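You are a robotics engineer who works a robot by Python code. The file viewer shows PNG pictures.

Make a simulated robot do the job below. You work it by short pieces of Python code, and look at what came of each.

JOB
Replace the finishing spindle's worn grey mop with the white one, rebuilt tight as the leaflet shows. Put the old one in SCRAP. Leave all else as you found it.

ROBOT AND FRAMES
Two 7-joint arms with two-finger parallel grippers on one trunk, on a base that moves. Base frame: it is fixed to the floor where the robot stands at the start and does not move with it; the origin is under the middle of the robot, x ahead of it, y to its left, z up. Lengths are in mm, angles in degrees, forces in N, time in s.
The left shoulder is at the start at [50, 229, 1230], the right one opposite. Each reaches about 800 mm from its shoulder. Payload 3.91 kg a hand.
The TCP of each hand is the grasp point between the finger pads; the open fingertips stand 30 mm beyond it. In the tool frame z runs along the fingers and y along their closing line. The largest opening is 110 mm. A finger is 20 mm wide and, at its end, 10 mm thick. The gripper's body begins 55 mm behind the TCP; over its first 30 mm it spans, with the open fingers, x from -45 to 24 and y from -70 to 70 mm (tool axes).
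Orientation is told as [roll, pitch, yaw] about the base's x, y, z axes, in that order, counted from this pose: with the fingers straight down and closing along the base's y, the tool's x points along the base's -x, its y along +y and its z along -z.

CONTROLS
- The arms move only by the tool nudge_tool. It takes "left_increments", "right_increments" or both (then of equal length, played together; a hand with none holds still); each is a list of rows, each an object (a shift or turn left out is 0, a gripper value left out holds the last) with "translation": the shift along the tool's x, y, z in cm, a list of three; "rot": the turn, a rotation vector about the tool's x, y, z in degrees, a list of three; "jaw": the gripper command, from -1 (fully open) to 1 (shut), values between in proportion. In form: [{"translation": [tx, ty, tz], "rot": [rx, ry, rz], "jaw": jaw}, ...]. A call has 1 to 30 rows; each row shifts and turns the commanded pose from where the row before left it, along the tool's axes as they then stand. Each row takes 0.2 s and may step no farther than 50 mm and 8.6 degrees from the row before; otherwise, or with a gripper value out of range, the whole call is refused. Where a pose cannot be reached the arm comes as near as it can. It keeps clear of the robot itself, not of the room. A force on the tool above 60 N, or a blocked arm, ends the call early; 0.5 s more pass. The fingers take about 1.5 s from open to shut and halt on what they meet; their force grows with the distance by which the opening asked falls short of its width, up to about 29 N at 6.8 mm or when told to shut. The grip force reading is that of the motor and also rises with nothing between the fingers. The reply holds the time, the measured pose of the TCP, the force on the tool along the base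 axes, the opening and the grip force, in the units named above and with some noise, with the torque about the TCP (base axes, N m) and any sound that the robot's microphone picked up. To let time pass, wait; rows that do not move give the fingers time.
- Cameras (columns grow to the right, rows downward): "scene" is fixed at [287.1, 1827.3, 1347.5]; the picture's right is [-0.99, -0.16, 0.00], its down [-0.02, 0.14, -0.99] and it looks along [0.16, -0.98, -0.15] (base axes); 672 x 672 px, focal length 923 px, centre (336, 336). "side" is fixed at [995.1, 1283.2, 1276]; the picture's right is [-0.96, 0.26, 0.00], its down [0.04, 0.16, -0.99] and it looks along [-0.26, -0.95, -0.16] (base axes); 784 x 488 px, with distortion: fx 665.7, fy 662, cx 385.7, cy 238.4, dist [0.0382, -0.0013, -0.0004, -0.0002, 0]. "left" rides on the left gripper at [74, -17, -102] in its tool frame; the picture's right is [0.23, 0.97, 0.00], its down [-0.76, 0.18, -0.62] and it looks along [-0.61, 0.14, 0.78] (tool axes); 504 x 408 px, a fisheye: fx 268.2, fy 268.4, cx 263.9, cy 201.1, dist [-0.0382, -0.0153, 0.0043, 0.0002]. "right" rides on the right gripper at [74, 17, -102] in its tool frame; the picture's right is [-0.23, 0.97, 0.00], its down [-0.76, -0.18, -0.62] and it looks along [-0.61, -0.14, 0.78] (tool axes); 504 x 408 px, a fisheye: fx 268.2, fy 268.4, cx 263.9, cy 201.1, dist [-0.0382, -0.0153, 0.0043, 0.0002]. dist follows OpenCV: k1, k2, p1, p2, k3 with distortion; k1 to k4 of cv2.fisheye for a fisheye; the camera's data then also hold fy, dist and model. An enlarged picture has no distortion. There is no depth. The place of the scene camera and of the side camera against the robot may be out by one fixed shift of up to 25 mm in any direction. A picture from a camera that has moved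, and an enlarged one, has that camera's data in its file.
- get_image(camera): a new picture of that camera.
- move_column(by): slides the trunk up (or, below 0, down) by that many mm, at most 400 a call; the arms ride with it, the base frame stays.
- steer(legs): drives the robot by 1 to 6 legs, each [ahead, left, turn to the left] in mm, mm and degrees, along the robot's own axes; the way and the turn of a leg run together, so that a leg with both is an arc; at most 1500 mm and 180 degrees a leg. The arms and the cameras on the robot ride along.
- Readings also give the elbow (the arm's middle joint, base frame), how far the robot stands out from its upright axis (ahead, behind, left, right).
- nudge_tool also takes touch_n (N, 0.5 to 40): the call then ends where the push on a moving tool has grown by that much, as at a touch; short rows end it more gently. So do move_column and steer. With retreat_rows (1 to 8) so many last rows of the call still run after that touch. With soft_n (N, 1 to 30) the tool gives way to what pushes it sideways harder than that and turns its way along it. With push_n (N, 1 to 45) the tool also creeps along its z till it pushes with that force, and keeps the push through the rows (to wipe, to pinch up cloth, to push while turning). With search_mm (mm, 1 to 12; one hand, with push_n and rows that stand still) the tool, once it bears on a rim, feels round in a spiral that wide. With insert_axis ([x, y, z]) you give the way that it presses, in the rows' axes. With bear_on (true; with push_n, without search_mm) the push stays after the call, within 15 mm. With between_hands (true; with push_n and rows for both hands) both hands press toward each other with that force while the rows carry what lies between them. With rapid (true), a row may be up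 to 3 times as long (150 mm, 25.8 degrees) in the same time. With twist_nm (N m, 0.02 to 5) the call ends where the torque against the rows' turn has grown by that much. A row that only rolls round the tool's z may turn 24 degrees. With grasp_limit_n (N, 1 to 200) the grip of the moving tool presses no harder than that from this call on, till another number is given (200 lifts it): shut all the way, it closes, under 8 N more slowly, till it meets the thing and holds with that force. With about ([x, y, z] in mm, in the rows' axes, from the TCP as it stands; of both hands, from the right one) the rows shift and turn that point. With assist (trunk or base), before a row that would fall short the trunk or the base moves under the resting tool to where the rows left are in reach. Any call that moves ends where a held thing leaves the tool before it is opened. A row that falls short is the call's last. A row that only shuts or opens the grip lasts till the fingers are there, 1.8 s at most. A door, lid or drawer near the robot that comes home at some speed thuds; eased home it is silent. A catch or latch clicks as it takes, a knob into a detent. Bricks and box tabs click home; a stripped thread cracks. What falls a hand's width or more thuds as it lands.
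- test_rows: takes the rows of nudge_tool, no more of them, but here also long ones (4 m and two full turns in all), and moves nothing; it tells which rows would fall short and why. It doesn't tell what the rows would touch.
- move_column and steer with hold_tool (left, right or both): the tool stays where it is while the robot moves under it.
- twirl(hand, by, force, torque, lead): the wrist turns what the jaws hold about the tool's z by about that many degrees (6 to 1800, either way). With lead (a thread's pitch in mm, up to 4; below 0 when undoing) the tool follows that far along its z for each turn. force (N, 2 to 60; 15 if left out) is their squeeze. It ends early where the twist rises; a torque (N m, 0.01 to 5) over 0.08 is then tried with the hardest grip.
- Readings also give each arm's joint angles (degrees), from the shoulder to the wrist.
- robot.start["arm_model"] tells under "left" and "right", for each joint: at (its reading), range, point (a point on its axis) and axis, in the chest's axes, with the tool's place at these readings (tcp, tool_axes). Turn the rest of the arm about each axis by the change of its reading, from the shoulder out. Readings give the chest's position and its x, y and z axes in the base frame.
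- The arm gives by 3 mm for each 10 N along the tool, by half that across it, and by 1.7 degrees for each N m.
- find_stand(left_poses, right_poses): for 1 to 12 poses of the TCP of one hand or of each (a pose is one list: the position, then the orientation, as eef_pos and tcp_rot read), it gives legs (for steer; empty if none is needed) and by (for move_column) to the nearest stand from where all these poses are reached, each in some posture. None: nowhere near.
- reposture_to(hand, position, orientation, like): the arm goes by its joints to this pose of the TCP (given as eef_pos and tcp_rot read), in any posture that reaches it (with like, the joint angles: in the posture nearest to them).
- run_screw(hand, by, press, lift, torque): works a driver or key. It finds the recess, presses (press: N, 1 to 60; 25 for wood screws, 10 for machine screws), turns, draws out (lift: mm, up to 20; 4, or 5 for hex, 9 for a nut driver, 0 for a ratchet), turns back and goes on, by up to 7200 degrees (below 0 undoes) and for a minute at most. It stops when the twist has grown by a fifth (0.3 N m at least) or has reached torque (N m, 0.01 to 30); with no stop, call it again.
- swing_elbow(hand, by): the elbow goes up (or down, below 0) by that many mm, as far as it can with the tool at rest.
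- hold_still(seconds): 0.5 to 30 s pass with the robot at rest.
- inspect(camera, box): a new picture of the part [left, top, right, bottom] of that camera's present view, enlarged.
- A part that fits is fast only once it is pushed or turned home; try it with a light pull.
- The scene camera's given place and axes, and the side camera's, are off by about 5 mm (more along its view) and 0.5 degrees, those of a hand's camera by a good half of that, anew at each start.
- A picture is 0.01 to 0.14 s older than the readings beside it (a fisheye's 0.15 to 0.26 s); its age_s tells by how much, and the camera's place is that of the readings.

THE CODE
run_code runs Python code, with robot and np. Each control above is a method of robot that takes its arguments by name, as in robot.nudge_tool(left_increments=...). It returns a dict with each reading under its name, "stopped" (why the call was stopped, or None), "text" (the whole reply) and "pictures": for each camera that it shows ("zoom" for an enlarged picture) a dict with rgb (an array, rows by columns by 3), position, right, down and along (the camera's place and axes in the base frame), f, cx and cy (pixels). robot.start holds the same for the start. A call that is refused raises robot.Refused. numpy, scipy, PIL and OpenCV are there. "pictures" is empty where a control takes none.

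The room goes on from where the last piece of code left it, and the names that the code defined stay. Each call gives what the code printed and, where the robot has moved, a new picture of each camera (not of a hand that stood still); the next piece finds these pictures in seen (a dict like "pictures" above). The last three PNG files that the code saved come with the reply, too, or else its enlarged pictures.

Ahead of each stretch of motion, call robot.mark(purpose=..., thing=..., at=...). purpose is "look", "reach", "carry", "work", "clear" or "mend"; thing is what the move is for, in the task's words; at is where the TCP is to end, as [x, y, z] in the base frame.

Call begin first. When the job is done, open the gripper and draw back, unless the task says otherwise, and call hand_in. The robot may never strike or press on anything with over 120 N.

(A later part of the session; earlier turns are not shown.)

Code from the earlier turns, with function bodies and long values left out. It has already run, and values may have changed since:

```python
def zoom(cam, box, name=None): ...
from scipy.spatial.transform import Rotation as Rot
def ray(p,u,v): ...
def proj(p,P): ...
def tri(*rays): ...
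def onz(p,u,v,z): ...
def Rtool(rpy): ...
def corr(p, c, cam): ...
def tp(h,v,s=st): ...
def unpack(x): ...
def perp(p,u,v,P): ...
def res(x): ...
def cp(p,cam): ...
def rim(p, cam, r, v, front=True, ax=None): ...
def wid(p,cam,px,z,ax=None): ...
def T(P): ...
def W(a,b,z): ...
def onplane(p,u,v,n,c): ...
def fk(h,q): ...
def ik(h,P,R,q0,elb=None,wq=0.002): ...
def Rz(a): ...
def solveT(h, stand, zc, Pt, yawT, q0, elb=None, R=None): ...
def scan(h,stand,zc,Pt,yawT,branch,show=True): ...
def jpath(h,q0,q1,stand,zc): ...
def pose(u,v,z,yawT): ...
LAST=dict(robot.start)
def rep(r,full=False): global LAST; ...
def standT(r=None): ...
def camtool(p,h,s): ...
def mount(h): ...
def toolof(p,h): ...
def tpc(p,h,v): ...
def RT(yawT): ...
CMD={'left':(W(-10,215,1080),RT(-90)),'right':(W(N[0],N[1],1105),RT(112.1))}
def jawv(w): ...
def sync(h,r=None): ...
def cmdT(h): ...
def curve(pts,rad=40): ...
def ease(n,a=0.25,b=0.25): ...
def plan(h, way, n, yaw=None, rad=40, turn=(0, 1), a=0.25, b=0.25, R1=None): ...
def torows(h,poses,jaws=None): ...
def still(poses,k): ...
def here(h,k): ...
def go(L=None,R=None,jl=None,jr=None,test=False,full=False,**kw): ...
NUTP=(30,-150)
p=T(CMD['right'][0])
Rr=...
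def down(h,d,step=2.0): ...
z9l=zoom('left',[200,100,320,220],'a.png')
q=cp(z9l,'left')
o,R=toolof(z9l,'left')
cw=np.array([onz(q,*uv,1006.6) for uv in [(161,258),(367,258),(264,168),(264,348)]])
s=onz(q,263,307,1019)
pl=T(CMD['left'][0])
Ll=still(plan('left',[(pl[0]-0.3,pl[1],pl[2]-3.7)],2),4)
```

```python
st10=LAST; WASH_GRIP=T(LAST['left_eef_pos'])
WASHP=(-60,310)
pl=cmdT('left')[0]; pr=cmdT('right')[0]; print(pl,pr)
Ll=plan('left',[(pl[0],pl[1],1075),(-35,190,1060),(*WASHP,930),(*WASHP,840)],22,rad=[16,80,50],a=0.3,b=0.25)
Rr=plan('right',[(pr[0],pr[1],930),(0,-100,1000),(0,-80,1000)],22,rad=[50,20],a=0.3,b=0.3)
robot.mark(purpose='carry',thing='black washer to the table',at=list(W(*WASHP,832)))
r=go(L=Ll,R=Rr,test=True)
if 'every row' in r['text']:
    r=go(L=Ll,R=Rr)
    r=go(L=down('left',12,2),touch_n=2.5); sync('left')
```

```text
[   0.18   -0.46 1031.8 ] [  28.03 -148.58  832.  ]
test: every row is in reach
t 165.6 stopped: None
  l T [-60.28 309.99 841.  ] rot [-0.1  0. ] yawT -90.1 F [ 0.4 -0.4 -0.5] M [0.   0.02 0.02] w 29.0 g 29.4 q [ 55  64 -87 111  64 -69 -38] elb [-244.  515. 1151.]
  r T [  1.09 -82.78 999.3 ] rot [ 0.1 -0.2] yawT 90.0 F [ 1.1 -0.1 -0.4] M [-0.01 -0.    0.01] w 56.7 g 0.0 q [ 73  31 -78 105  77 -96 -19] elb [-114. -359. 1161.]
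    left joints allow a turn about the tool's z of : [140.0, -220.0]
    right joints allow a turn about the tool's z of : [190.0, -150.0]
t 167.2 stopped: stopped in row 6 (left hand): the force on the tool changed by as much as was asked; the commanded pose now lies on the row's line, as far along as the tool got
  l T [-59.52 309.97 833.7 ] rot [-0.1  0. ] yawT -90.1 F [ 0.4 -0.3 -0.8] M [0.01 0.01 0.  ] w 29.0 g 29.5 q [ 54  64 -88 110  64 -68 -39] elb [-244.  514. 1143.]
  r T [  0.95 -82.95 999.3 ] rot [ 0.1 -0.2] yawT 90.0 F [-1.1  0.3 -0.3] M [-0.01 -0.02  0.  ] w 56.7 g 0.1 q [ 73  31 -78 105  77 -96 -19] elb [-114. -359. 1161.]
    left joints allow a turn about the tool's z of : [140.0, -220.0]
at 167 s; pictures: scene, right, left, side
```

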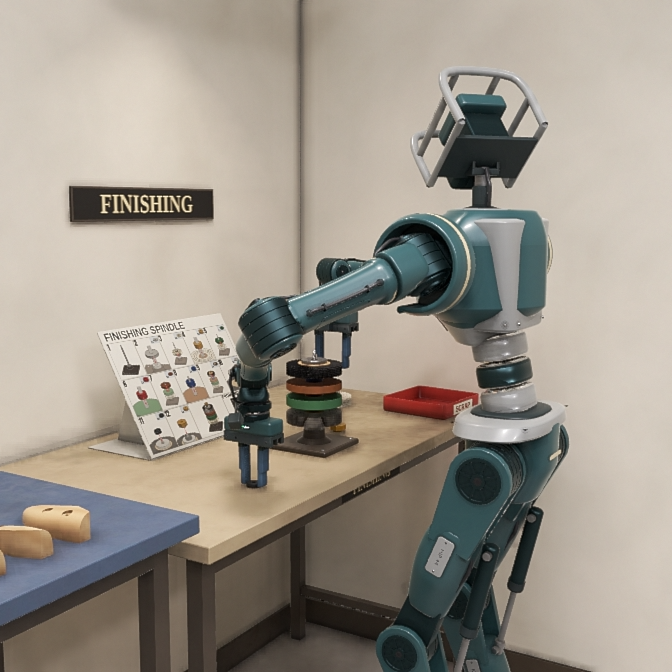

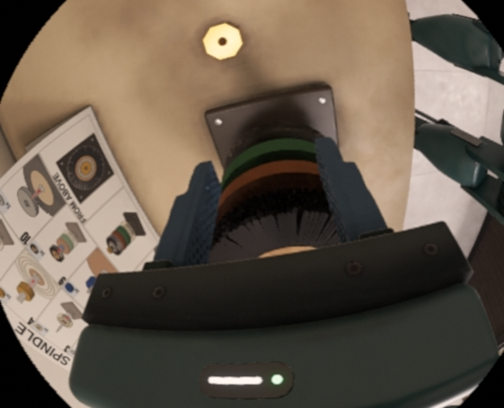

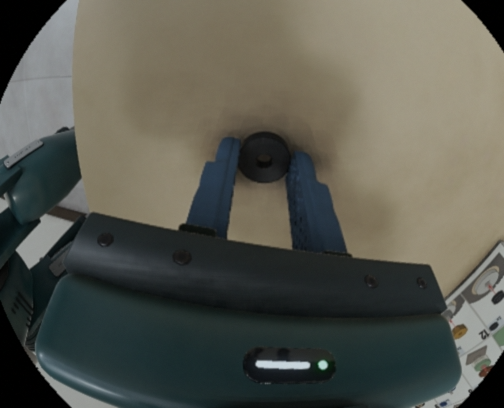

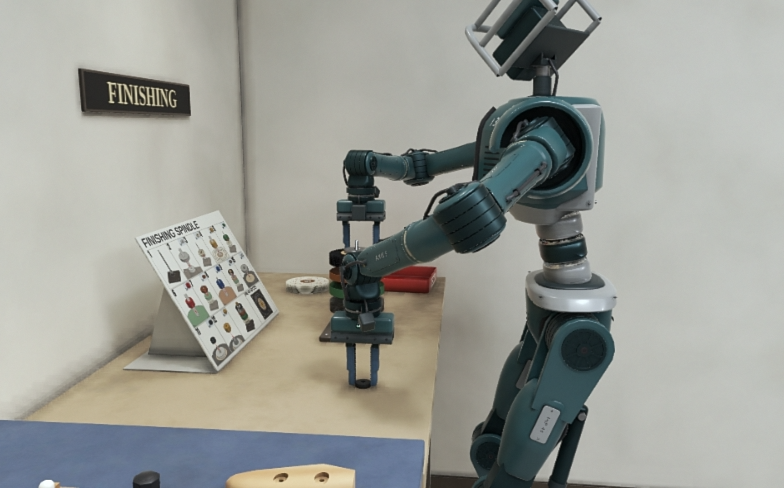

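```python
WASH_SET=CMD['left']; st11=LAST; sync('right')
z11d=zoom('side',[338,366,388,397],'a.png'); z11l=zoom('left',[200,100,320,220],'b.png'); z11s=zoom('scene',[280,320,350,390],'c.png')
for d in (70,66,62):
    Ll=plan('left',[(-60,310,900),(0,120,1000),(0,d,1000)],16); Rr=plan('right',[(0,-d,1000)],16)
    Ll+=[(W(0,d,1060),RT(-90)),(W(0,d,1000),RT(-90)),(W(0,d,890),RT(-90))]; Rr+=[(W(0,-d,1060),RT(90)),(W(0,-d,1000),RT(90)),(W(0,-d,890),RT(90))]
    go(L=Ll,R=Rr,test=True)
for (u,v) in[(-125,160),(-125,-160),(15,205)]:
    d=66
    Ll=[(W(0,d,1060),RT(-90)),(W(u,v+d,1060),RT(-90)),(W(u,v+d,830),RT(-90))]; Rr=[(W(0,-d,1060),RT(90)),(W(u,v-d,1060),RT(90)),(W(u,v-d,830),RT(90))]
    go(L=Ll,R=Rr,test=True)
```

```text
test: every row is in reach
test: every row is in reach
test: every row is in reach
test: every row is in reach
test: every row is in reach
test: every row is in reach
at 167 s; pictures: scene, side, a.png, b.png, c.png
```

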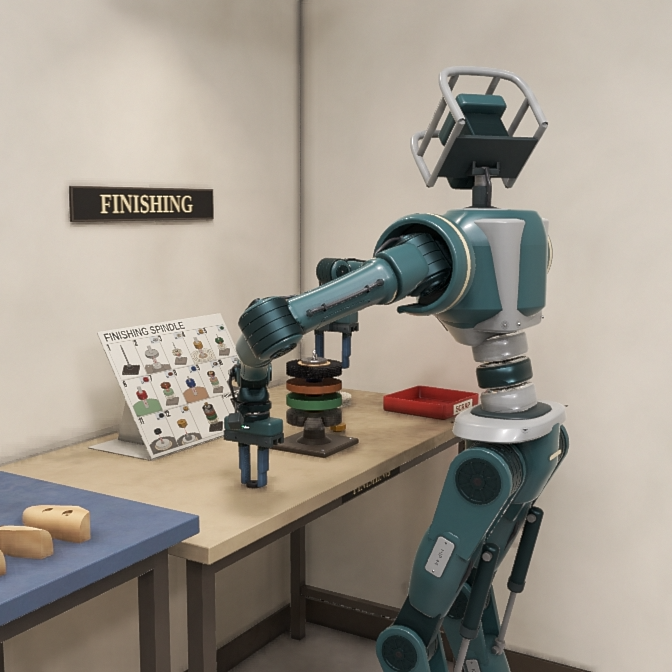

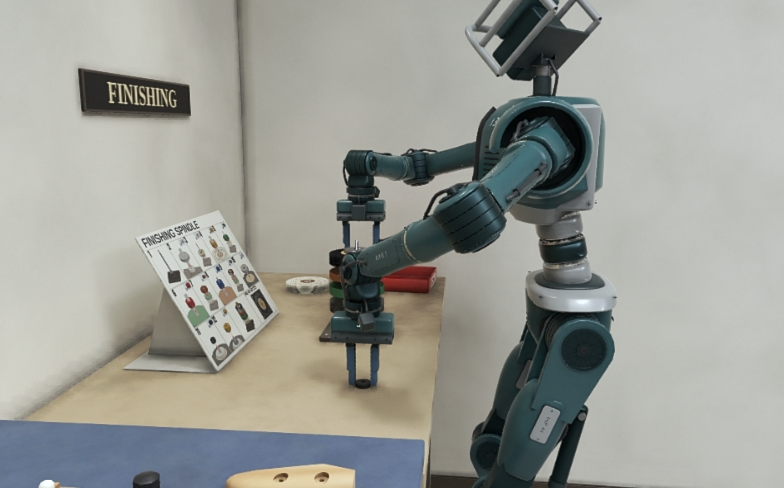

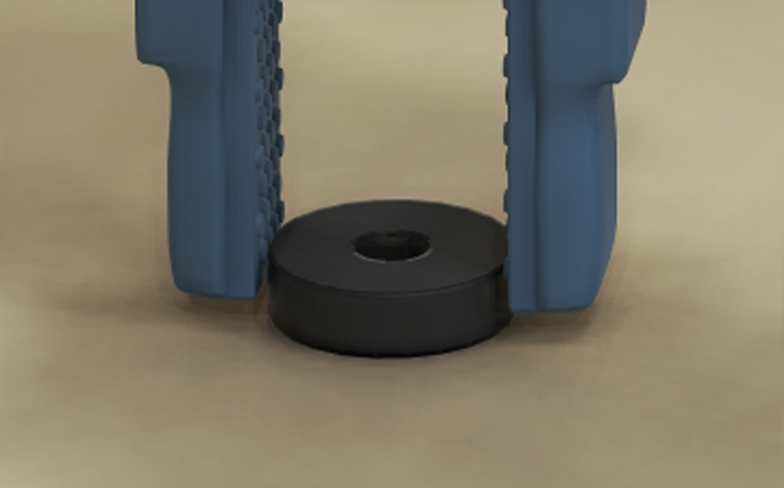

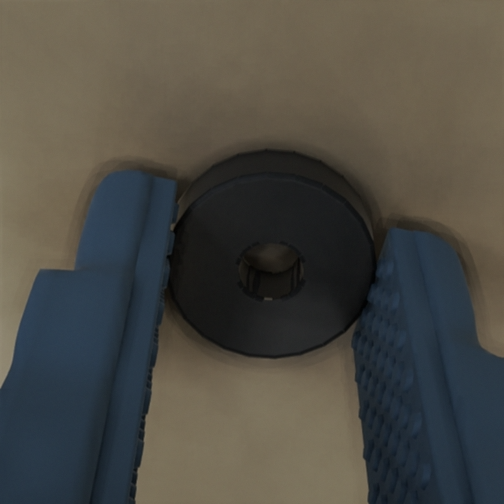

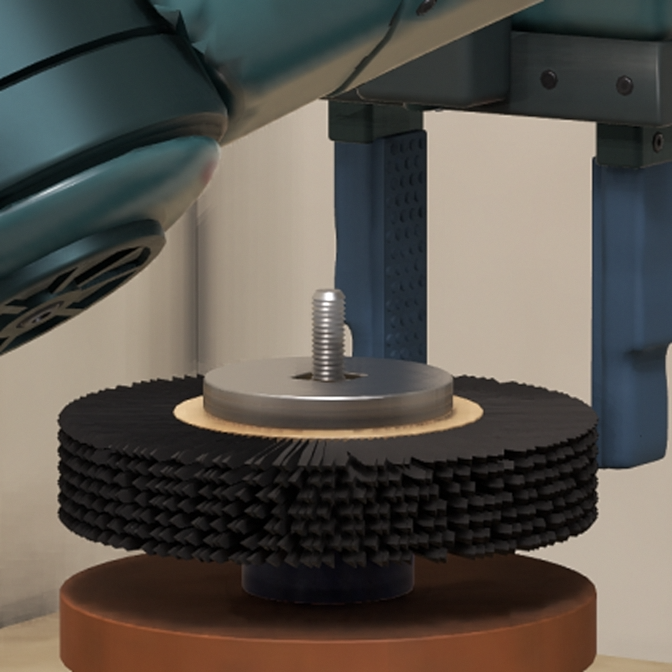

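```python
A0=np.array([-0.6,0.3])
robot.mark(purpose='reach',thing='black brush wheel (with its flange), between both hands',at=list(W(A0[0],A0[1]+66,999)))
pl=cmdT('left')[0]
Ll=here('left',2)+plan('left',[(pl[0],pl[1],900),(A0[0],150,999.5),(A0[0],A0[1]+69.5,999.5)],15,yaw=-90,rad=[45,50],a=0.25,b=0.4)
Rr=here('right',11)+plan('right',[(A0[0],A0[1]-69.5,999)],6,yaw=90)
r=go(L=still(Ll,2),R=still(Rr,2),jl={0:56})
z12s=zoom('scene',[270,320,360,410],'a.png'); z12l=zoom('left',[170,110,350,290],'b.png'); z12r=zoom('right',[180,110,360,290],'c.png')
```

```text
t 171.7 stopped: None
  l T [ -0.12  68.8  998.6 ] rot [0. 0.] yawT -90.1 F [-0.8  0.3 -1.5] M [ 0.01  0.   -0.01] w 55.9 g 0.1 q [ 74  25 -79 102  77 -97 -14] elb [ -91.  354. 1163.]
  r T [ -0.7  -69.58 999.2 ] rot [ 0.1 -0.2] yawT 90.0 F [ 0.3 -0.5  0.1] M [ 0.   -0.01  0.02] w 56.7 g 0.1 q [ 73  29 -78 104  77 -97 -17] elb [-107. -347. 1159.]
    left_mean force : [-0.02, -0.1, 0.07]
    right_mean force : [0.07, 0.31, 0.04]
    left joints allow a turn about the tool's z of : [160.0, -190.0]
    right joints allow a turn about the tool's z of : [190.0, -150.0]
at 172 s; pictures: scene, right, left, side, a.png, b.png, c.png
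```

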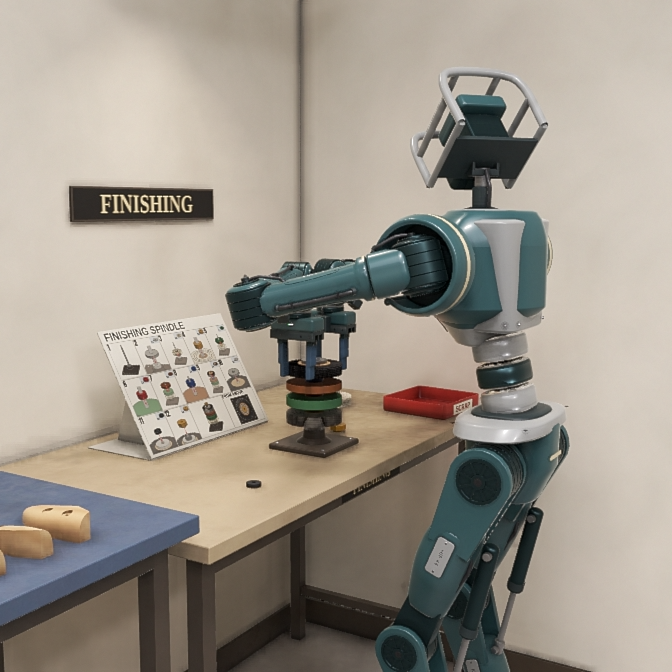

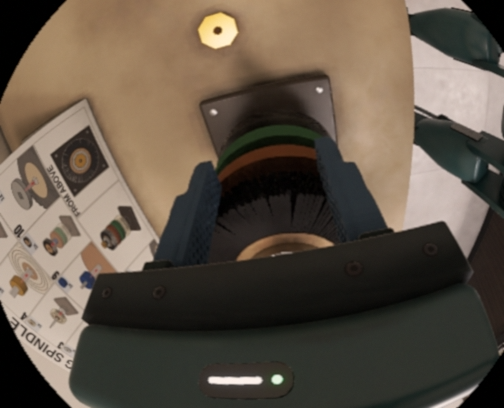

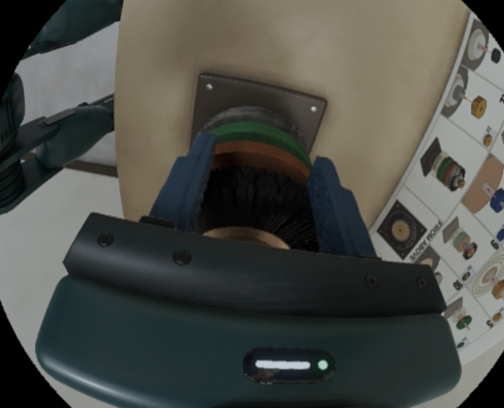

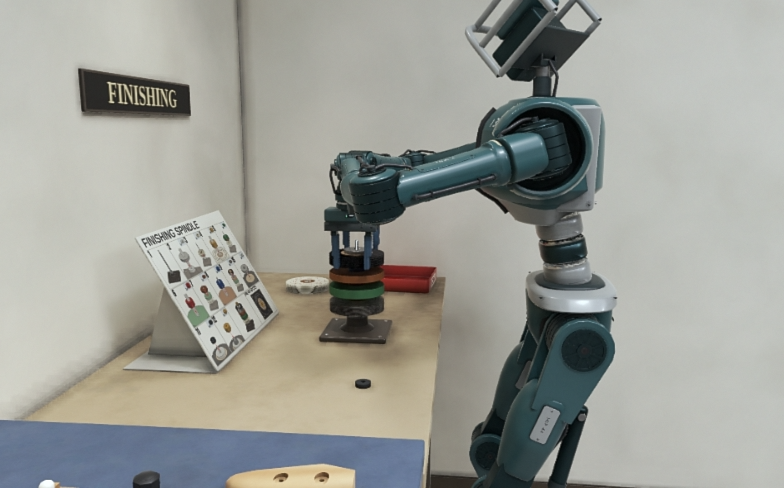

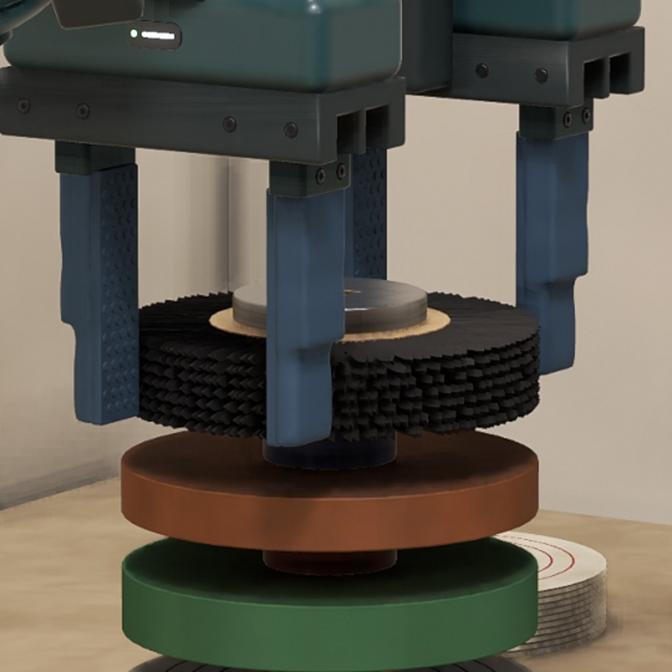

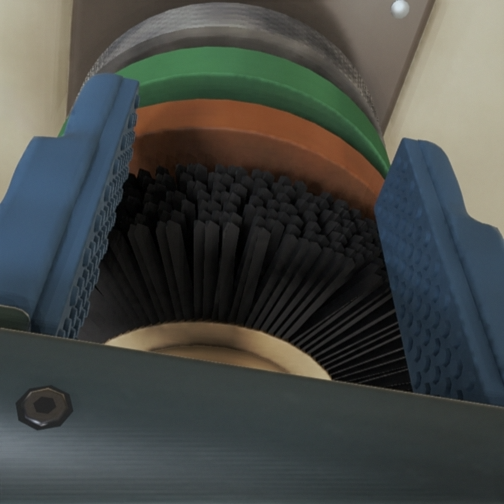

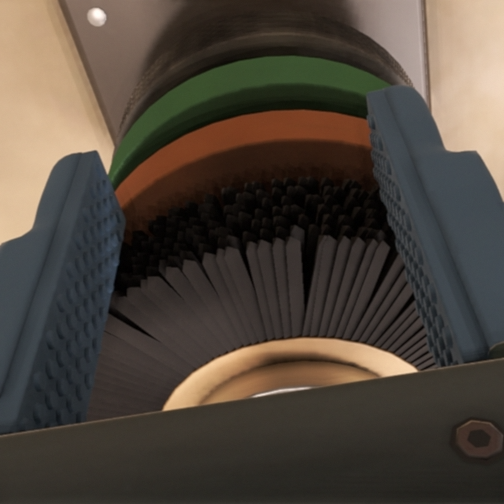

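```python
sync('left'); sync('right')
Ll=still(plan('left',[(A0[0],A0[1]+66.2,999)],3),4); Rr=still(plan('right',[(A0[0],A0[1]-66.2,999)],3),4)
r=go(L=Ll[:3],R=Rr[:3])
r=go(L=Ll[3:],R=Rr[3:],push_n=12,between_hands=True,full=True); rep(r)
```

```text
t 172.6 stopped: None
  l T [ -0.11  66.11 998.  ] rot [-0.1  0. ] yawT -90.1 F [-0.3  0.1 -0.6] M [0.   0.02 0.01] w 55.9 g 0.1 q [ 74  24 -79 102  77 -97 -14] elb [ -92.  353. 1159.]
  r T [ -1.22 -65.91 997.8 ] rot [ 0.1 -0.2] yawT 90.0 F [-0.4  0.2 -0.6] M [-0.02 -0.03  0.01] w 56.7 g 0.0 q [ 73  28 -78 104  77 -97 -17] elb [-109. -345. 1156.]
    left joints allow a turn about the tool's z of : [160.0, -190.0]
    right joints allow a turn about the tool's z of : [190.0, -150.0]
time_s: 173.8
left_eef_pos: [670.0, -114.5, 997.9]
left_tcp_rot: [-0.1, 0.6, -112.1]
left_wrist_force: [3.3, 11.0, 2.1]
left_mean force: [3.21, 9.21, 1.13]
left_moment: [0.07, -0.01, -0.03]
left_gripper_width: 55.6
left_grip_force: 0.7
left_joint angles: [74.2, 23.5, -79.5, 101.3, 76.5, -97.3, -13.7]
left_elbow: [693.8, 180.8, 1157.7]
right_eef_pos: [621.7, -235.0, 999.1]
right_tcp_rot: [0.3, 0.6, 67.7]
right_wrist_force: [-4.4, -9.7, 0.8]
right_mean force: [-3.88, -9.54, 0.73]
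right_moment: [-0.13, 0.04, -0.02]
right_gripper_width: 56.7
right_grip_force: 0.5
right_joint angles: [73.4, 27.7, -78.4, 103.6, 76.6, -97.5, -16.6]
right_elbow: [419.6, -453.0, 1156.7]
left joints allow a turn about the tool's z of: [160.0, -190.0]
right joints allow a turn about the tool's z of: [190.0, -150.0]
trunk travel left (down, up): [-456.0, 47.0]
robot x, y, heading: [261.6, -4.1, -22.7]
stands out: [481.0, 295.0, 393.0, 417.0]
chest position: [259.8, -2.1, 1235.0]
chest axes: [[0.9235, -0.3837, 0.0002], [0.3837, 0.9235, 0.0], [-0.0002, 0.0001, 1.0]]
t 173.8 stopped: None
  l T [ -1.24  65.97 997.9 ] rot [-0.1  0.6] yawT -90.0 F [-1.1 11.4  2.1] M [ 0.07  0.02 -0.03] w 55.6 g 0.7 q [ 74  24 -80 101  76 -97 -14] elb [ -90.  349. 1158.]
  r T [ -0.66 -63.85 999.1 ] rot [0.3 0.6] yawT 89.8 F [ -0.4 -10.6   0.8] M [-0.14 -0.01 -0.02] w 56.7 g 0.5 q [ 73  28 -78 104  77 -98 -17] elb [-106. -342. 1157.]
    left_mean force : [3.21, 9.21, 1.13]
    right_mean force : [-3.88, -9.54, 0.73]
    left joints allow a turn about the tool's z of : [160.0, -190.0]
    right joints allow a turn about the tool's z of : [190.0, -150.0]
at 174 s; pictures: scene, right, left, side
```

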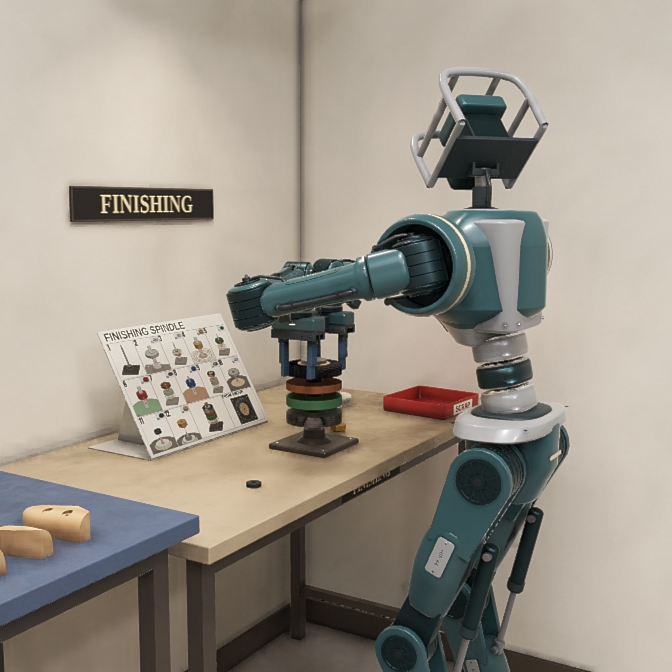

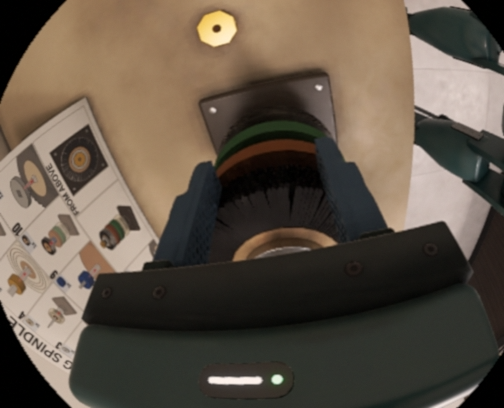

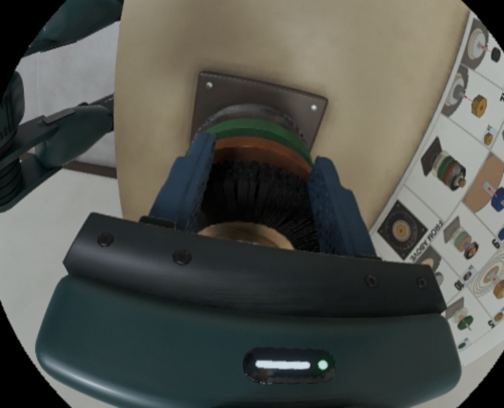

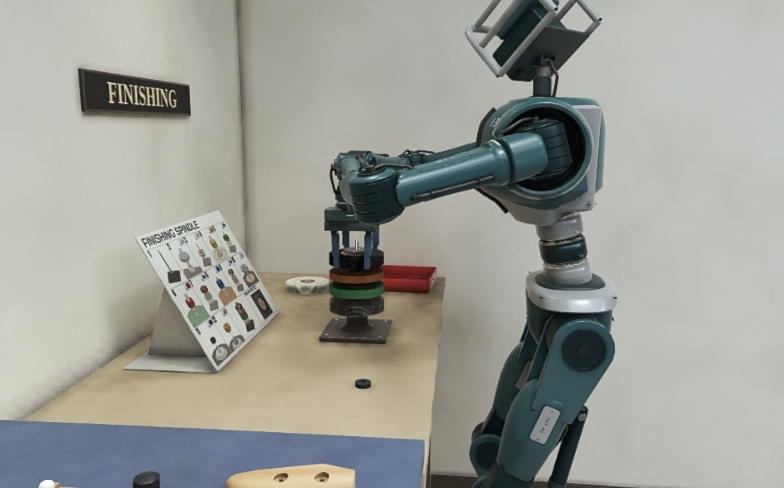

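```python
def mid(r=None):
    r=r or LAST; a=T(r['left_eef_pos']); b=T(r['right_eef_pos']); d=a-b
    return (a+b)/2, round(np.linalg.norm(d)/2,2), round(np.degrees(np.arctan2(-d[0],d[1])),2), round(d[2],2)
def cmid(): return (T(CMD['left'][0])+T(CMD['right'][0]))/2
def plan2(way,n,turn=0,trange=(0,1),**kw):
    # way: points for the middle between the hands (table frame); turn: degrees about the vertical
    c0=(CMD['left'][0]+CMD['right'][0])/2
    out,L=curve([c0]+[W(*p) for p in way],kw.get('rad',40)); s=ease(n,kw.get('a',0.25),kw.get('b',0.25))
    Ps=np.array([np.interp(s*L[-1],L,out[:,k]) for k in range(3)]).T
    f=np.clip((s-trange[0])/(trange[1]-trange[0]),0,1)
    o={}
    for h in('left','right'):
        o[h]=[(Ps[i]+Rz(turn*f[i])@(CMD[h][0]-c0),Rz(turn*f[i])@CMD[h][1]) for i in range(n)]
    return o['left'],o['right']
def netF(r=None):
    r=r or LAST
    k='_mean force' if 'left_mean force' in r and 'right_mean force' in r else '_wrist_force'
    a=Rz(22.1)@np.array(r['left'+k]); b=Rz(22.1)@np.array(r['right'+k]); return a.round(1),b.round(1),(a+b).round(1)
def go2(LR,k=0,f=12,**kw):
    Ll,Rr=LR
    r=go(L=still(Ll,k),R=still(Rr,k),push_n=f,between_hands=True,**kw); print('  mid',mid(),'F',netF()); return r
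GRIP={'brush':dict(on=LAST,mid=mid())}; print(mid())
ZON={'brush':(zoom('left',[170,110,350,290]),zoom('right',[180,110,360,290]),zoom('side',[320,215,400,285]))}
robot.mark(purpose='carry',thing='black brush wheel with its flange to the table',at=list(W(-125,160,832)))
c=cmid()
r=go2(plan2([(c[0],c[1],c[2]+72)],12,a=0.4,b=0.25),k=2)
z13s=zoom('scene',[270,300,360,390],'a.png'); z13d=zoom('side',[310,205,400,275],'b.png')
```

```text
(array([ -0.95,   1.06, 998.5 ]), np.float64(64.91), np.float64(0.26), np.float64(-1.2))
t 176.8 stopped: None
  l T [   0.75   64.52 1070.5 ] rot [-0.2  0.7] yawT -90.0 F [-0.2 12.3 -0.2] M [ 0.12 -0.   -0.04] w 56.3 g 1.6 q [  80   22  -74  102   84 -104  -12] elb [ -82.  343. 1191.]
  r T [   0.44  -64.69 1068.9 ] rot [0.3 0.5] yawT 89.9 F [  0.4 -12.9  -1.6] M [-0.11 -0.    0.05] w 57.0 g 1.1 q [  80   27  -73  104   84 -105  -15] elb [ -98. -336. 1187.]
    left_mean force : [4.56, 11.28, -0.86]
    right_mean force : [-4.43, -10.8, -1.65]
    left joints allow a turn about the tool's z of : [160.0, -180.0]
    right joints allow a turn about the tool's z of : [190.0, -150.0]
  mid (array([   0.6 ,   -0.09, 1069.7 ]), np.float64(64.61), np.float64(-0.14), np.float64(1.6)) F (array([-0. , 12.2, -0.9]), array([ -0. , -11.7,  -1.6]), array([-0.1,  0.5, -2.5]))
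at 177 s; pictures: scene, right, left, side, a.png, b.png
```

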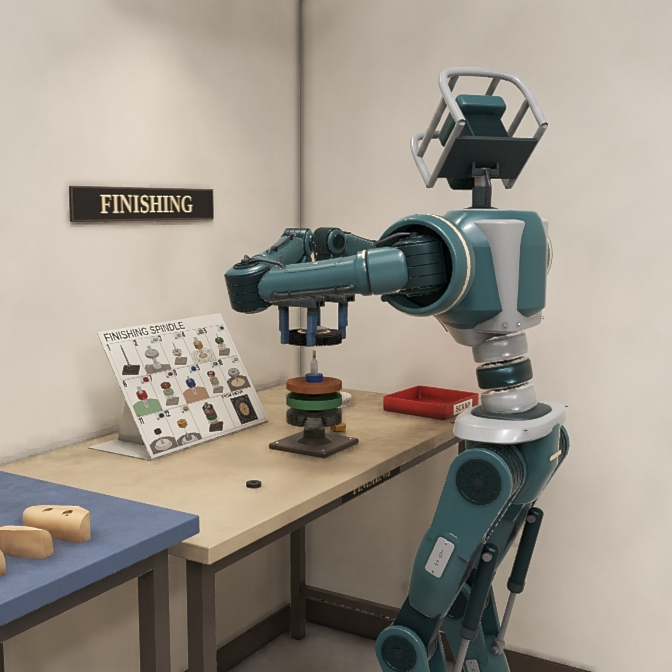

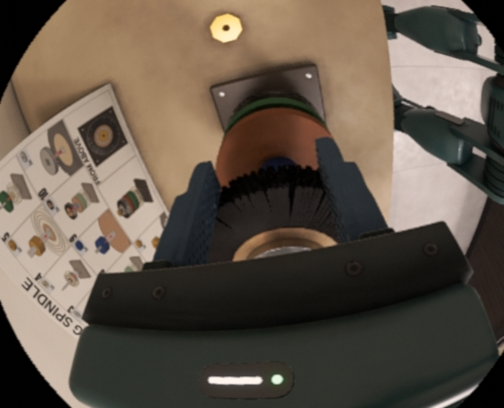

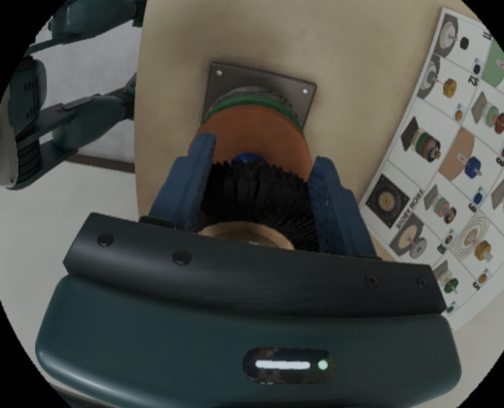

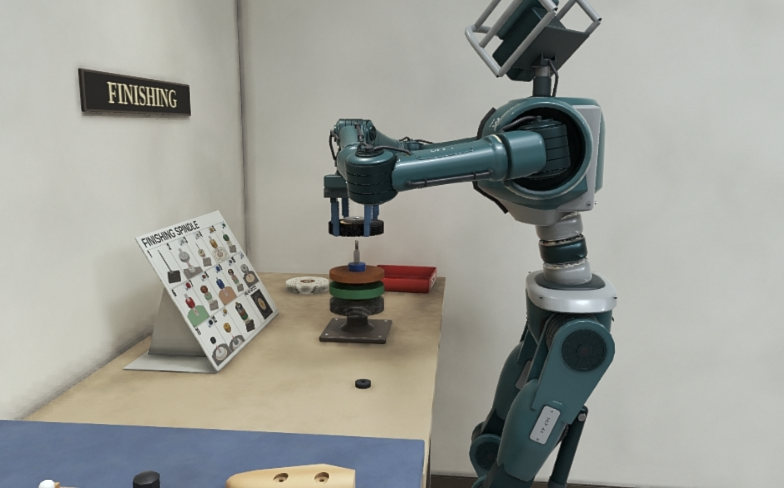

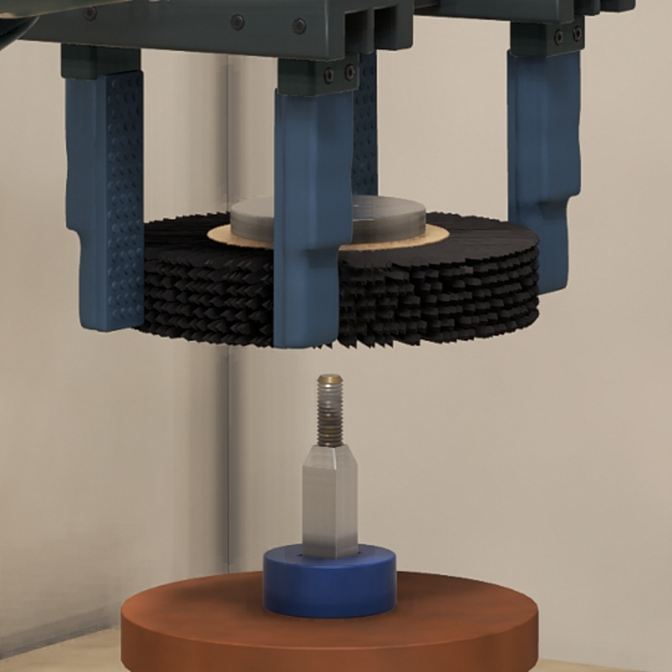

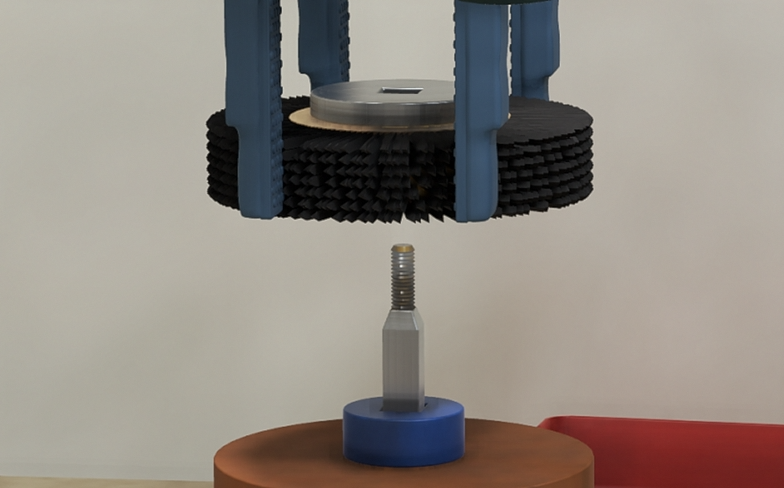

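```python
GRIP['brush']['up']=LAST
PA=(-125,160); PC=(-125,-160); PB=(15,205)
LR=plan2([(*PA,1068),(*PA,839)],22,rad=75,a=0.2,b=0.3)
go(L=LR[0],R=LR[1],test=True)
r=go2(LR)
def down2(d,step=1.5):
    return down('left',d,step),down('right',d,step)
r=go2(down2(12,1.5),touch_n=3)
z14s=zoom('scene',[270,430,370,530],'a.png'); z14d=zoom('side',[340,320,470,400],'b.png')
```

```text
test: every row is in reach
t 181.7 stopped: stopped in row 22 (right hand): the force on the tool passed its limit at 62 N (the readings are from after the stop) (hand on the other arm); the commanded pose is now the measured one
  l T [-125.47  204.19  847.9 ] rot [ 0.2 -2.7] yawT -90.0 F [ 0.1  1.8 -0.5] M [-0.08  0.02 -0.02] w 55.6 g 0.0 q [ 47  55 -85 125  53 -77 -18] elb [-228.  488. 1101.]
  r T [-123.17  118.24  865.8 ] rot [-3.4 -0.6] yawT 89.9 F [ 0.1 -0.1  6.3] M [ 0.1  -0.21  0.1 ] w 55.8 g 1.4 q [ 62  -3 -98  94  58 -86   9] elb [-105. -181. 1087.]
    left joints allow a turn about the tool's z of : [180.0, -250.0]
    right joints allow a turn about the tool's z of : [140.0, -150.0]
    heard : thud
    stops so far : 1, the hardest at 62 N
  mid (array([-124.32,  161.22,  856.85]), np.float64(43.91), np.float64(1.54), np.float64(-17.9)) F (array([ 0.1,  1.8, -0.5]), array([ 0.1, -0.1,  6.3]), array([0.3, 1.7, 5.8]))
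t 182.6 stopped: stopped in row 2 (right hand): the force on the tool changed by as much as was asked (hand on the other arm); the commanded pose now lies on the row's line, as far along as the tool got
  l T [-124.75  204.27  849.  ] rot [ 0.  -2.3] yawT -90.0 F [ 0.5  1.3 -0.2] M [-0.06  0.02  0.03] w 55.6 g 0.1 q [ 47  55 -85 125  53 -78 -18] elb [-227.  488. 1105.]
  r T [-122.93  118.45  866.  ] rot [-2.9 -0.5] yawT 89.9 F [-0.4 -0.8  2.2] M [ 0.08 -0.09  0.08] w 55.6 g 0.1 q [ 62  -2 -98  94  58 -86   9] elb [-104. -182. 1086.]
    left joints allow a turn about the tool's z of : [180.0, -250.0]
    right joints allow a turn about the tool's z of : [140.0, -150.0]
    stops so far : 1, the hardest at 62 N
  mid (array([-123.84,  161.36,  857.5 ]), np.float64(43.75), np.float64(1.22), np.float64(-17.0)) F (array([ 0.5,  1.3, -0.2]), array([-0.4, -0.8,  2.2]), array([0. , 0.4, 2. ]))
at 183 s; hardest force stop 62 N; pictures: scene, right, left, side, a.png, b.png
```

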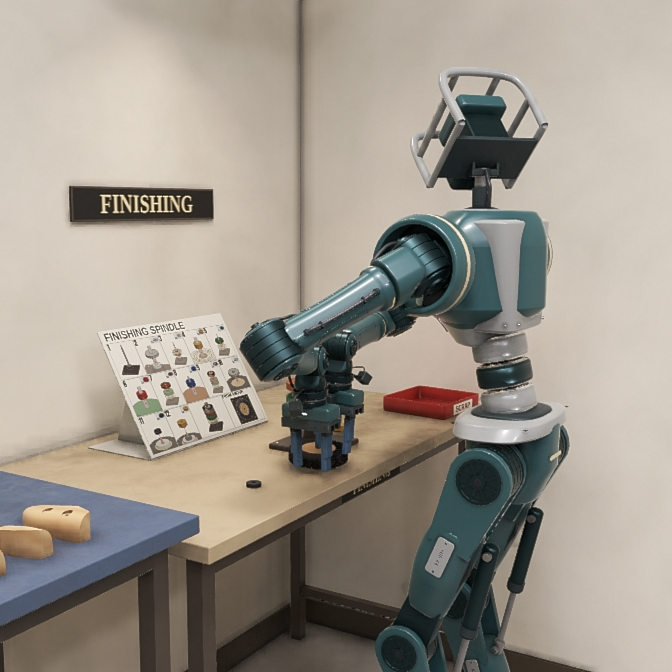

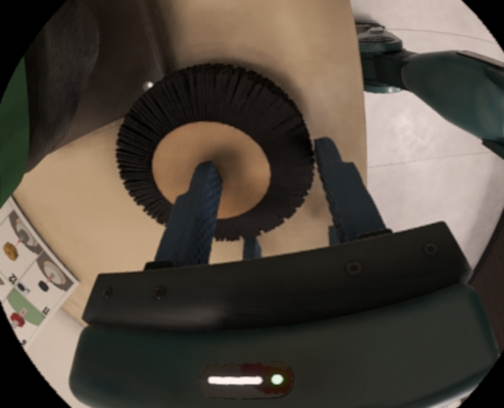

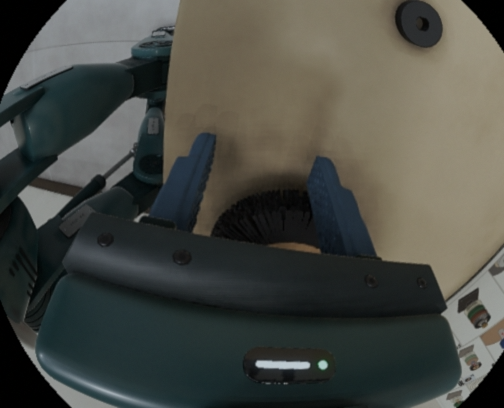

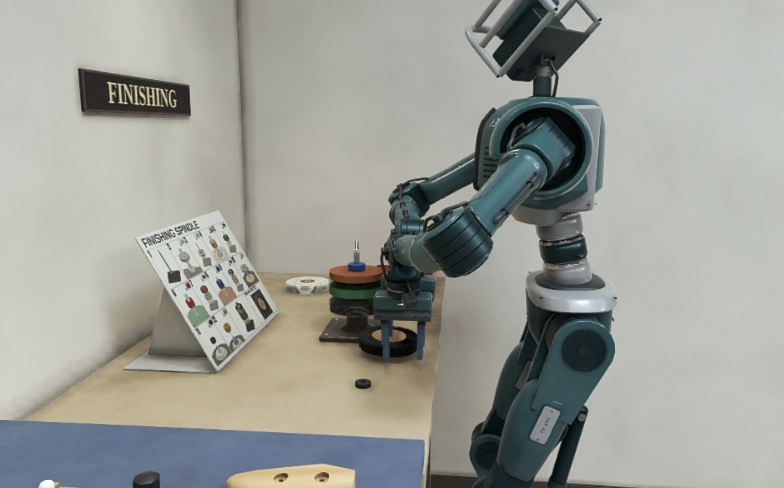

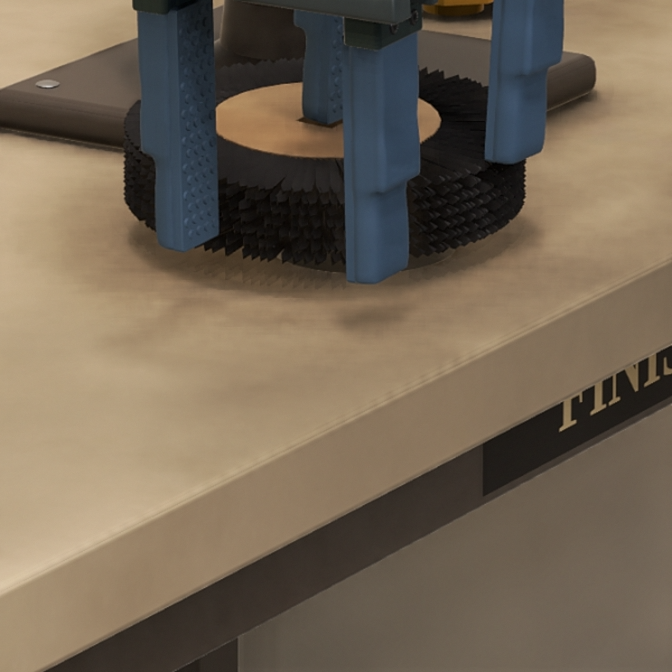

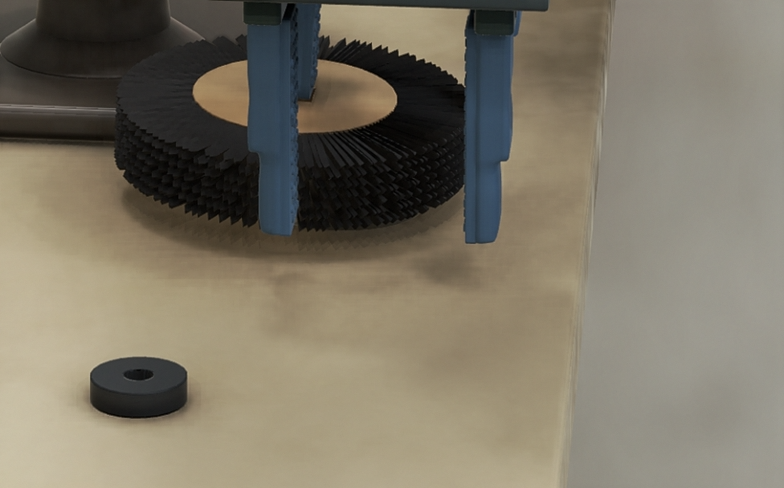

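```python
za=zoom('right',[105,45,325,265],'a.png'); zb=zoom('scene',[283,432,353,482],'b.png'); zc=zoom('side',[350,318,430,368],'c.png')
print(LAST['text'])
```

```text
time_s: 182.6
left_eef_pos: [607.6, 60.1, 849.0]
left_tcp_rot: [0.0, -2.3, -112.1]
left_wrist_force: [0.9, 1.0, -0.2]
left_moment: [-0.05, 0.04, 0.03]
left_gripper_width: 55.6
left_grip_force: 0.1
left_joint angles: [47.0, 55.1, -84.6, 124.9, 53.2, -77.6, -17.7]
left_elbow: [619.5, 362.0, 1105.1]
right_eef_pos: [577.0, -20.1, 866.0]
right_tcp_rot: [-2.9, -0.5, 67.8]
right_wrist_force: [-0.7, -0.6, 2.2]
right_moment: [0.04, -0.11, 0.08]
right_gripper_width: 55.6
right_grip_force: 0.1
right_joint angles: [61.9, -2.5, -97.9, 93.7, 58.4, -85.8, 9.1]
right_elbow: [481.5, -305.7, 1086.4]
left joints allow a turn about the tool's z of: [180.0, -250.0]
right joints allow a turn about the tool's z of: [140.0, -150.0]
trunk travel left (down, up): [-454.0, 49.0]
robot x, y, heading: [258.7, 0.7, -22.5]
stands out: [386.0, 295.0, 532.0, 295.0]
chest position: [258.6, -0.8, 1233.9]
chest axes: [[0.9235, -0.3836, 0.0002], [0.3836, 0.9235, 0.0001], [-0.0002, 0.0, 1.0]]
stops so far: 1, the hardest at 62 N
stopped in row 2 (right hand): the force on the tool changed by as much as was asked (hand on the other arm); the commanded pose now lies on the row's line, as far along as the tool got
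at 183 s; pictures: a.png, b.png, c.png
```

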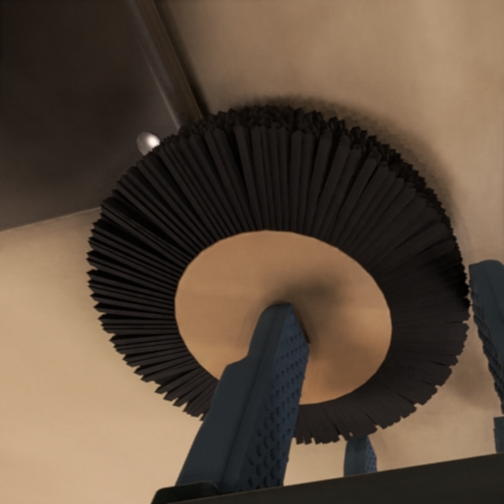

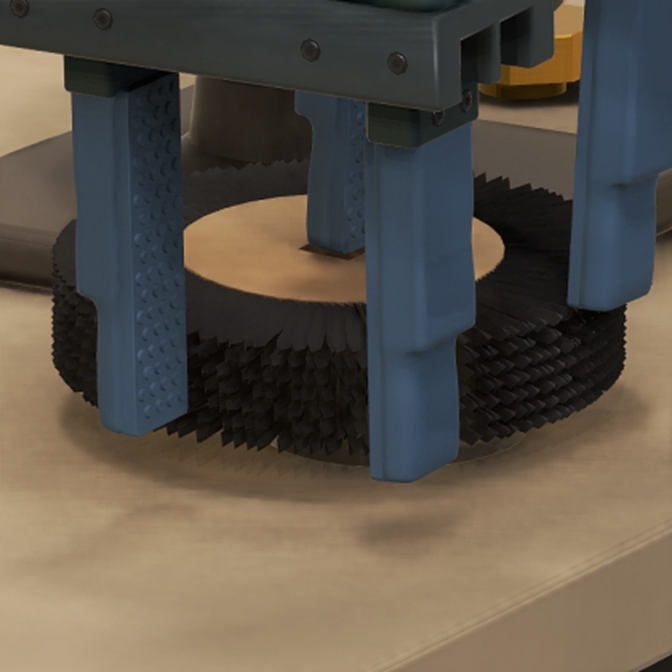

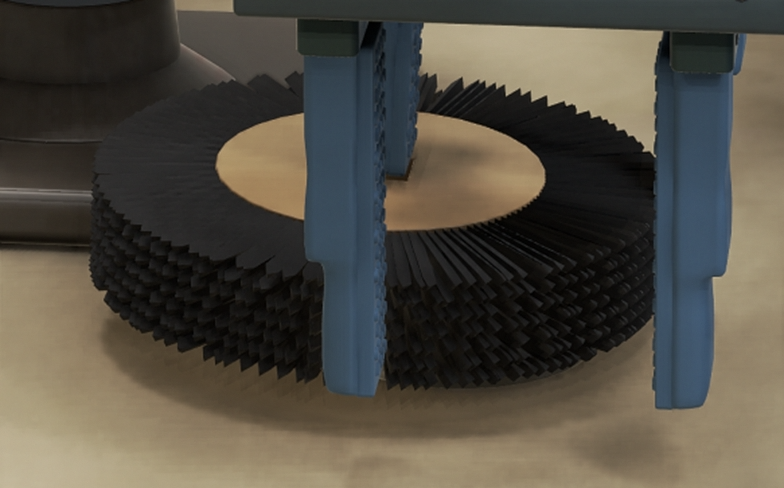

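```python
sync('left'); sync('right')
q=cp(za,'right'); 
hub=np.array([onz(q,*uv,836) for uv in [(176,305),(391,330),(272,231),(300,403)]]); BC=T(hub.mean(0)); print('brush centre',BC)
def pair(c,th,d,tilt=0):
    # poses of both hands round centre c (table frame), pair turned by th, half distance d; tilt>0 leans the wrists outward
    e=Rz(th)@np.array([0,1.,0]); c=np.array(c,float)
    Rt=Rot.from_euler('y',-tilt,degrees=True).as_matrix()
    return (W(*(c+e*d)),RT(-90+th)@Rt),(W(*(c-e*d)),RT(90+th)@Rt)
tl=pair((0,0,0),0,60,5)[0][1]; print('check tilt: left tool z in table frame',Rz(22.1)@tl[:,2])
TH1=-53
c0=cmid(); n=18; s=ease(n,0.25,0.3); Ll=[];Rr=[]
l0,r0=CMD['left'],CMD['right']; b0=pair(c0,0,43.75)
for x in s:
    f1=min(1,x/0.35); f1=np.sin(f1*np.pi/2); f2=np.clip((x-0.15)/0.85,0,1); fz=np.sin(min(1,x/0.8)*np.pi/2)
    c=np.r_[c0[:2]+(BC[:2]-c0[:2])*f2,c0[2]+(925-c0[2])*fz]
    pl_,pr_=pair(c,TH1*f2,43.75+(74-43.75)*f1)
    for lst,p_,a0,b_ in((Ll,pl_,l0,b0[0]),(Rr,pr_,r0,b0[1])):
        dR=Rot.from_matrix(b_[1].T@a0[1]).as_rotvec()
        lst.append((p_[0]+(a0[0]-b_[0])*(1-f2),p_[1]@Rot.from_rotvec(dR*(1-f1)).as_matrix()))
for i in range(0,n,2): print(T(Ll[i][0]),T(Rr[i][0]))
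r=go(L=Ll,R=Rr,test=True)
```

```text
brush centre [-88.61 118.24 836.  ]
check tilt: left tool z in table frame [ 0.   -0.09 -1.  ]
[-124.75  205.9   850.59] [-122.93  116.81  867.59]
[-124.75  217.37  862.14] [-122.93  105.35  879.14]
[-114.76  226.04  879.8 ] [-125.93   88.13  895.12]
[-97.5  221.27 896.34] [-131.7    78.84  908.89]
[-81.02 210.89 909.57] [-136.69   75.16  919.34]
[-65.17 198.96 918.6 ] [-141.05   73.03  925.59]
[-50.2  185.59 922.87] [-144.53   72.34  927.1 ]
[-37.53 172.32 924.15] [-146.77   72.83  925.85]
[-30.42 163.92 924.9 ] [-147.62   73.58  925.1 ]
test: every row is in reach
at 183 s; pictures: scene, side
```

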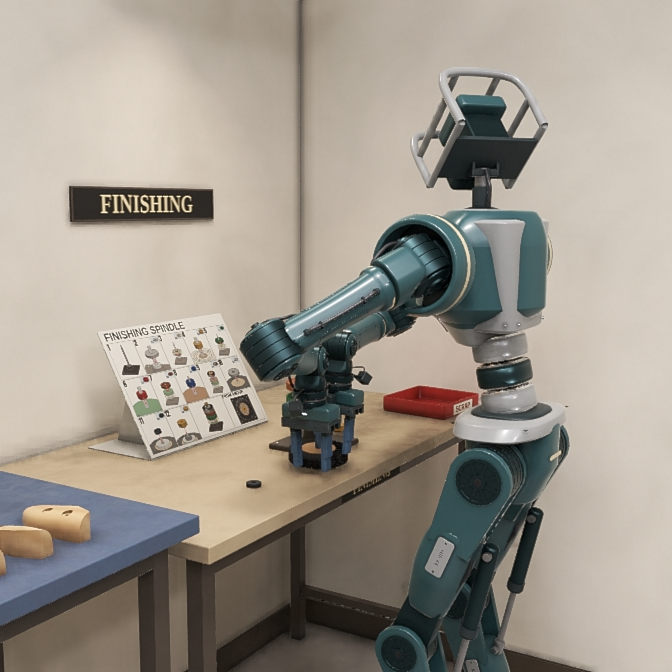

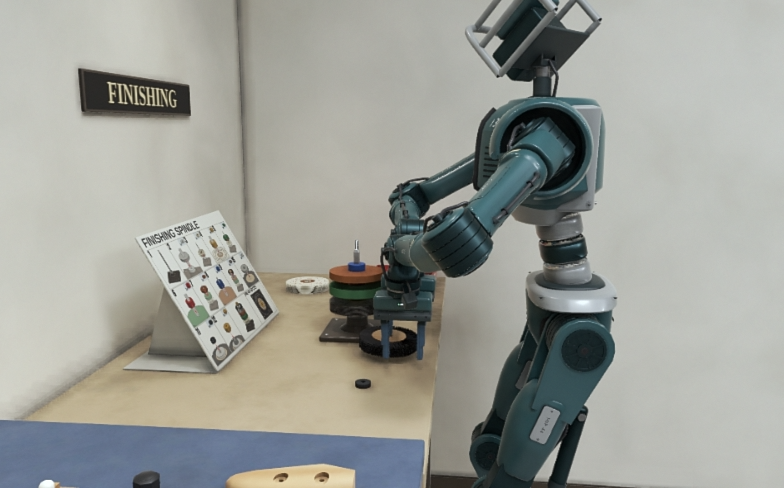

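```python
robot.mark(purpose='mend',thing='dropped black brush wheel: part the hands and come over it',at=list(W(BC[0],BC[1],925)))
r=go(L=still(Ll,1),R=still(Rr,1),jl={6:68},jr={6:68})
z15l=zoom('left',[175,105,335,265],'a.png'); z15r=zoom('right',[195,105,355,265],'b.png'); z15d=zoom('side',[350,318,430,368],'c.png')
```

```text
t 186.6 stopped: None
  l T [-28.62 163.43 925.  ] rot [-0.1  0.1] yawT -143.2 F [-1.3  0.   0. ] M [ 0.02 -0.01  0.03] w 68.1 g 0.1 q [ 65  42 -82 112  69 -88 -74] elb [-148.  439. 1129.]
  r T [-146.62   72.88  925.7 ] rot [0.1 0.1] yawT 37.2 F [ 0.  -0.1  0.1] M [-0.    0.01  0.02] w 68.4 g 0.0 q [  58    5  -87  109   60 -100   63] elb [-111. -221. 1071.]
    left joints allow a turn about the tool's z of : [100.0, -260.0]
    right joints allow a turn about the tool's z of : [120.0, -240.0]
    stops so far : 1, the hardest at 62 N
at 187 s; pictures: scene, right, left, side, a.png, b.png, c.png
```

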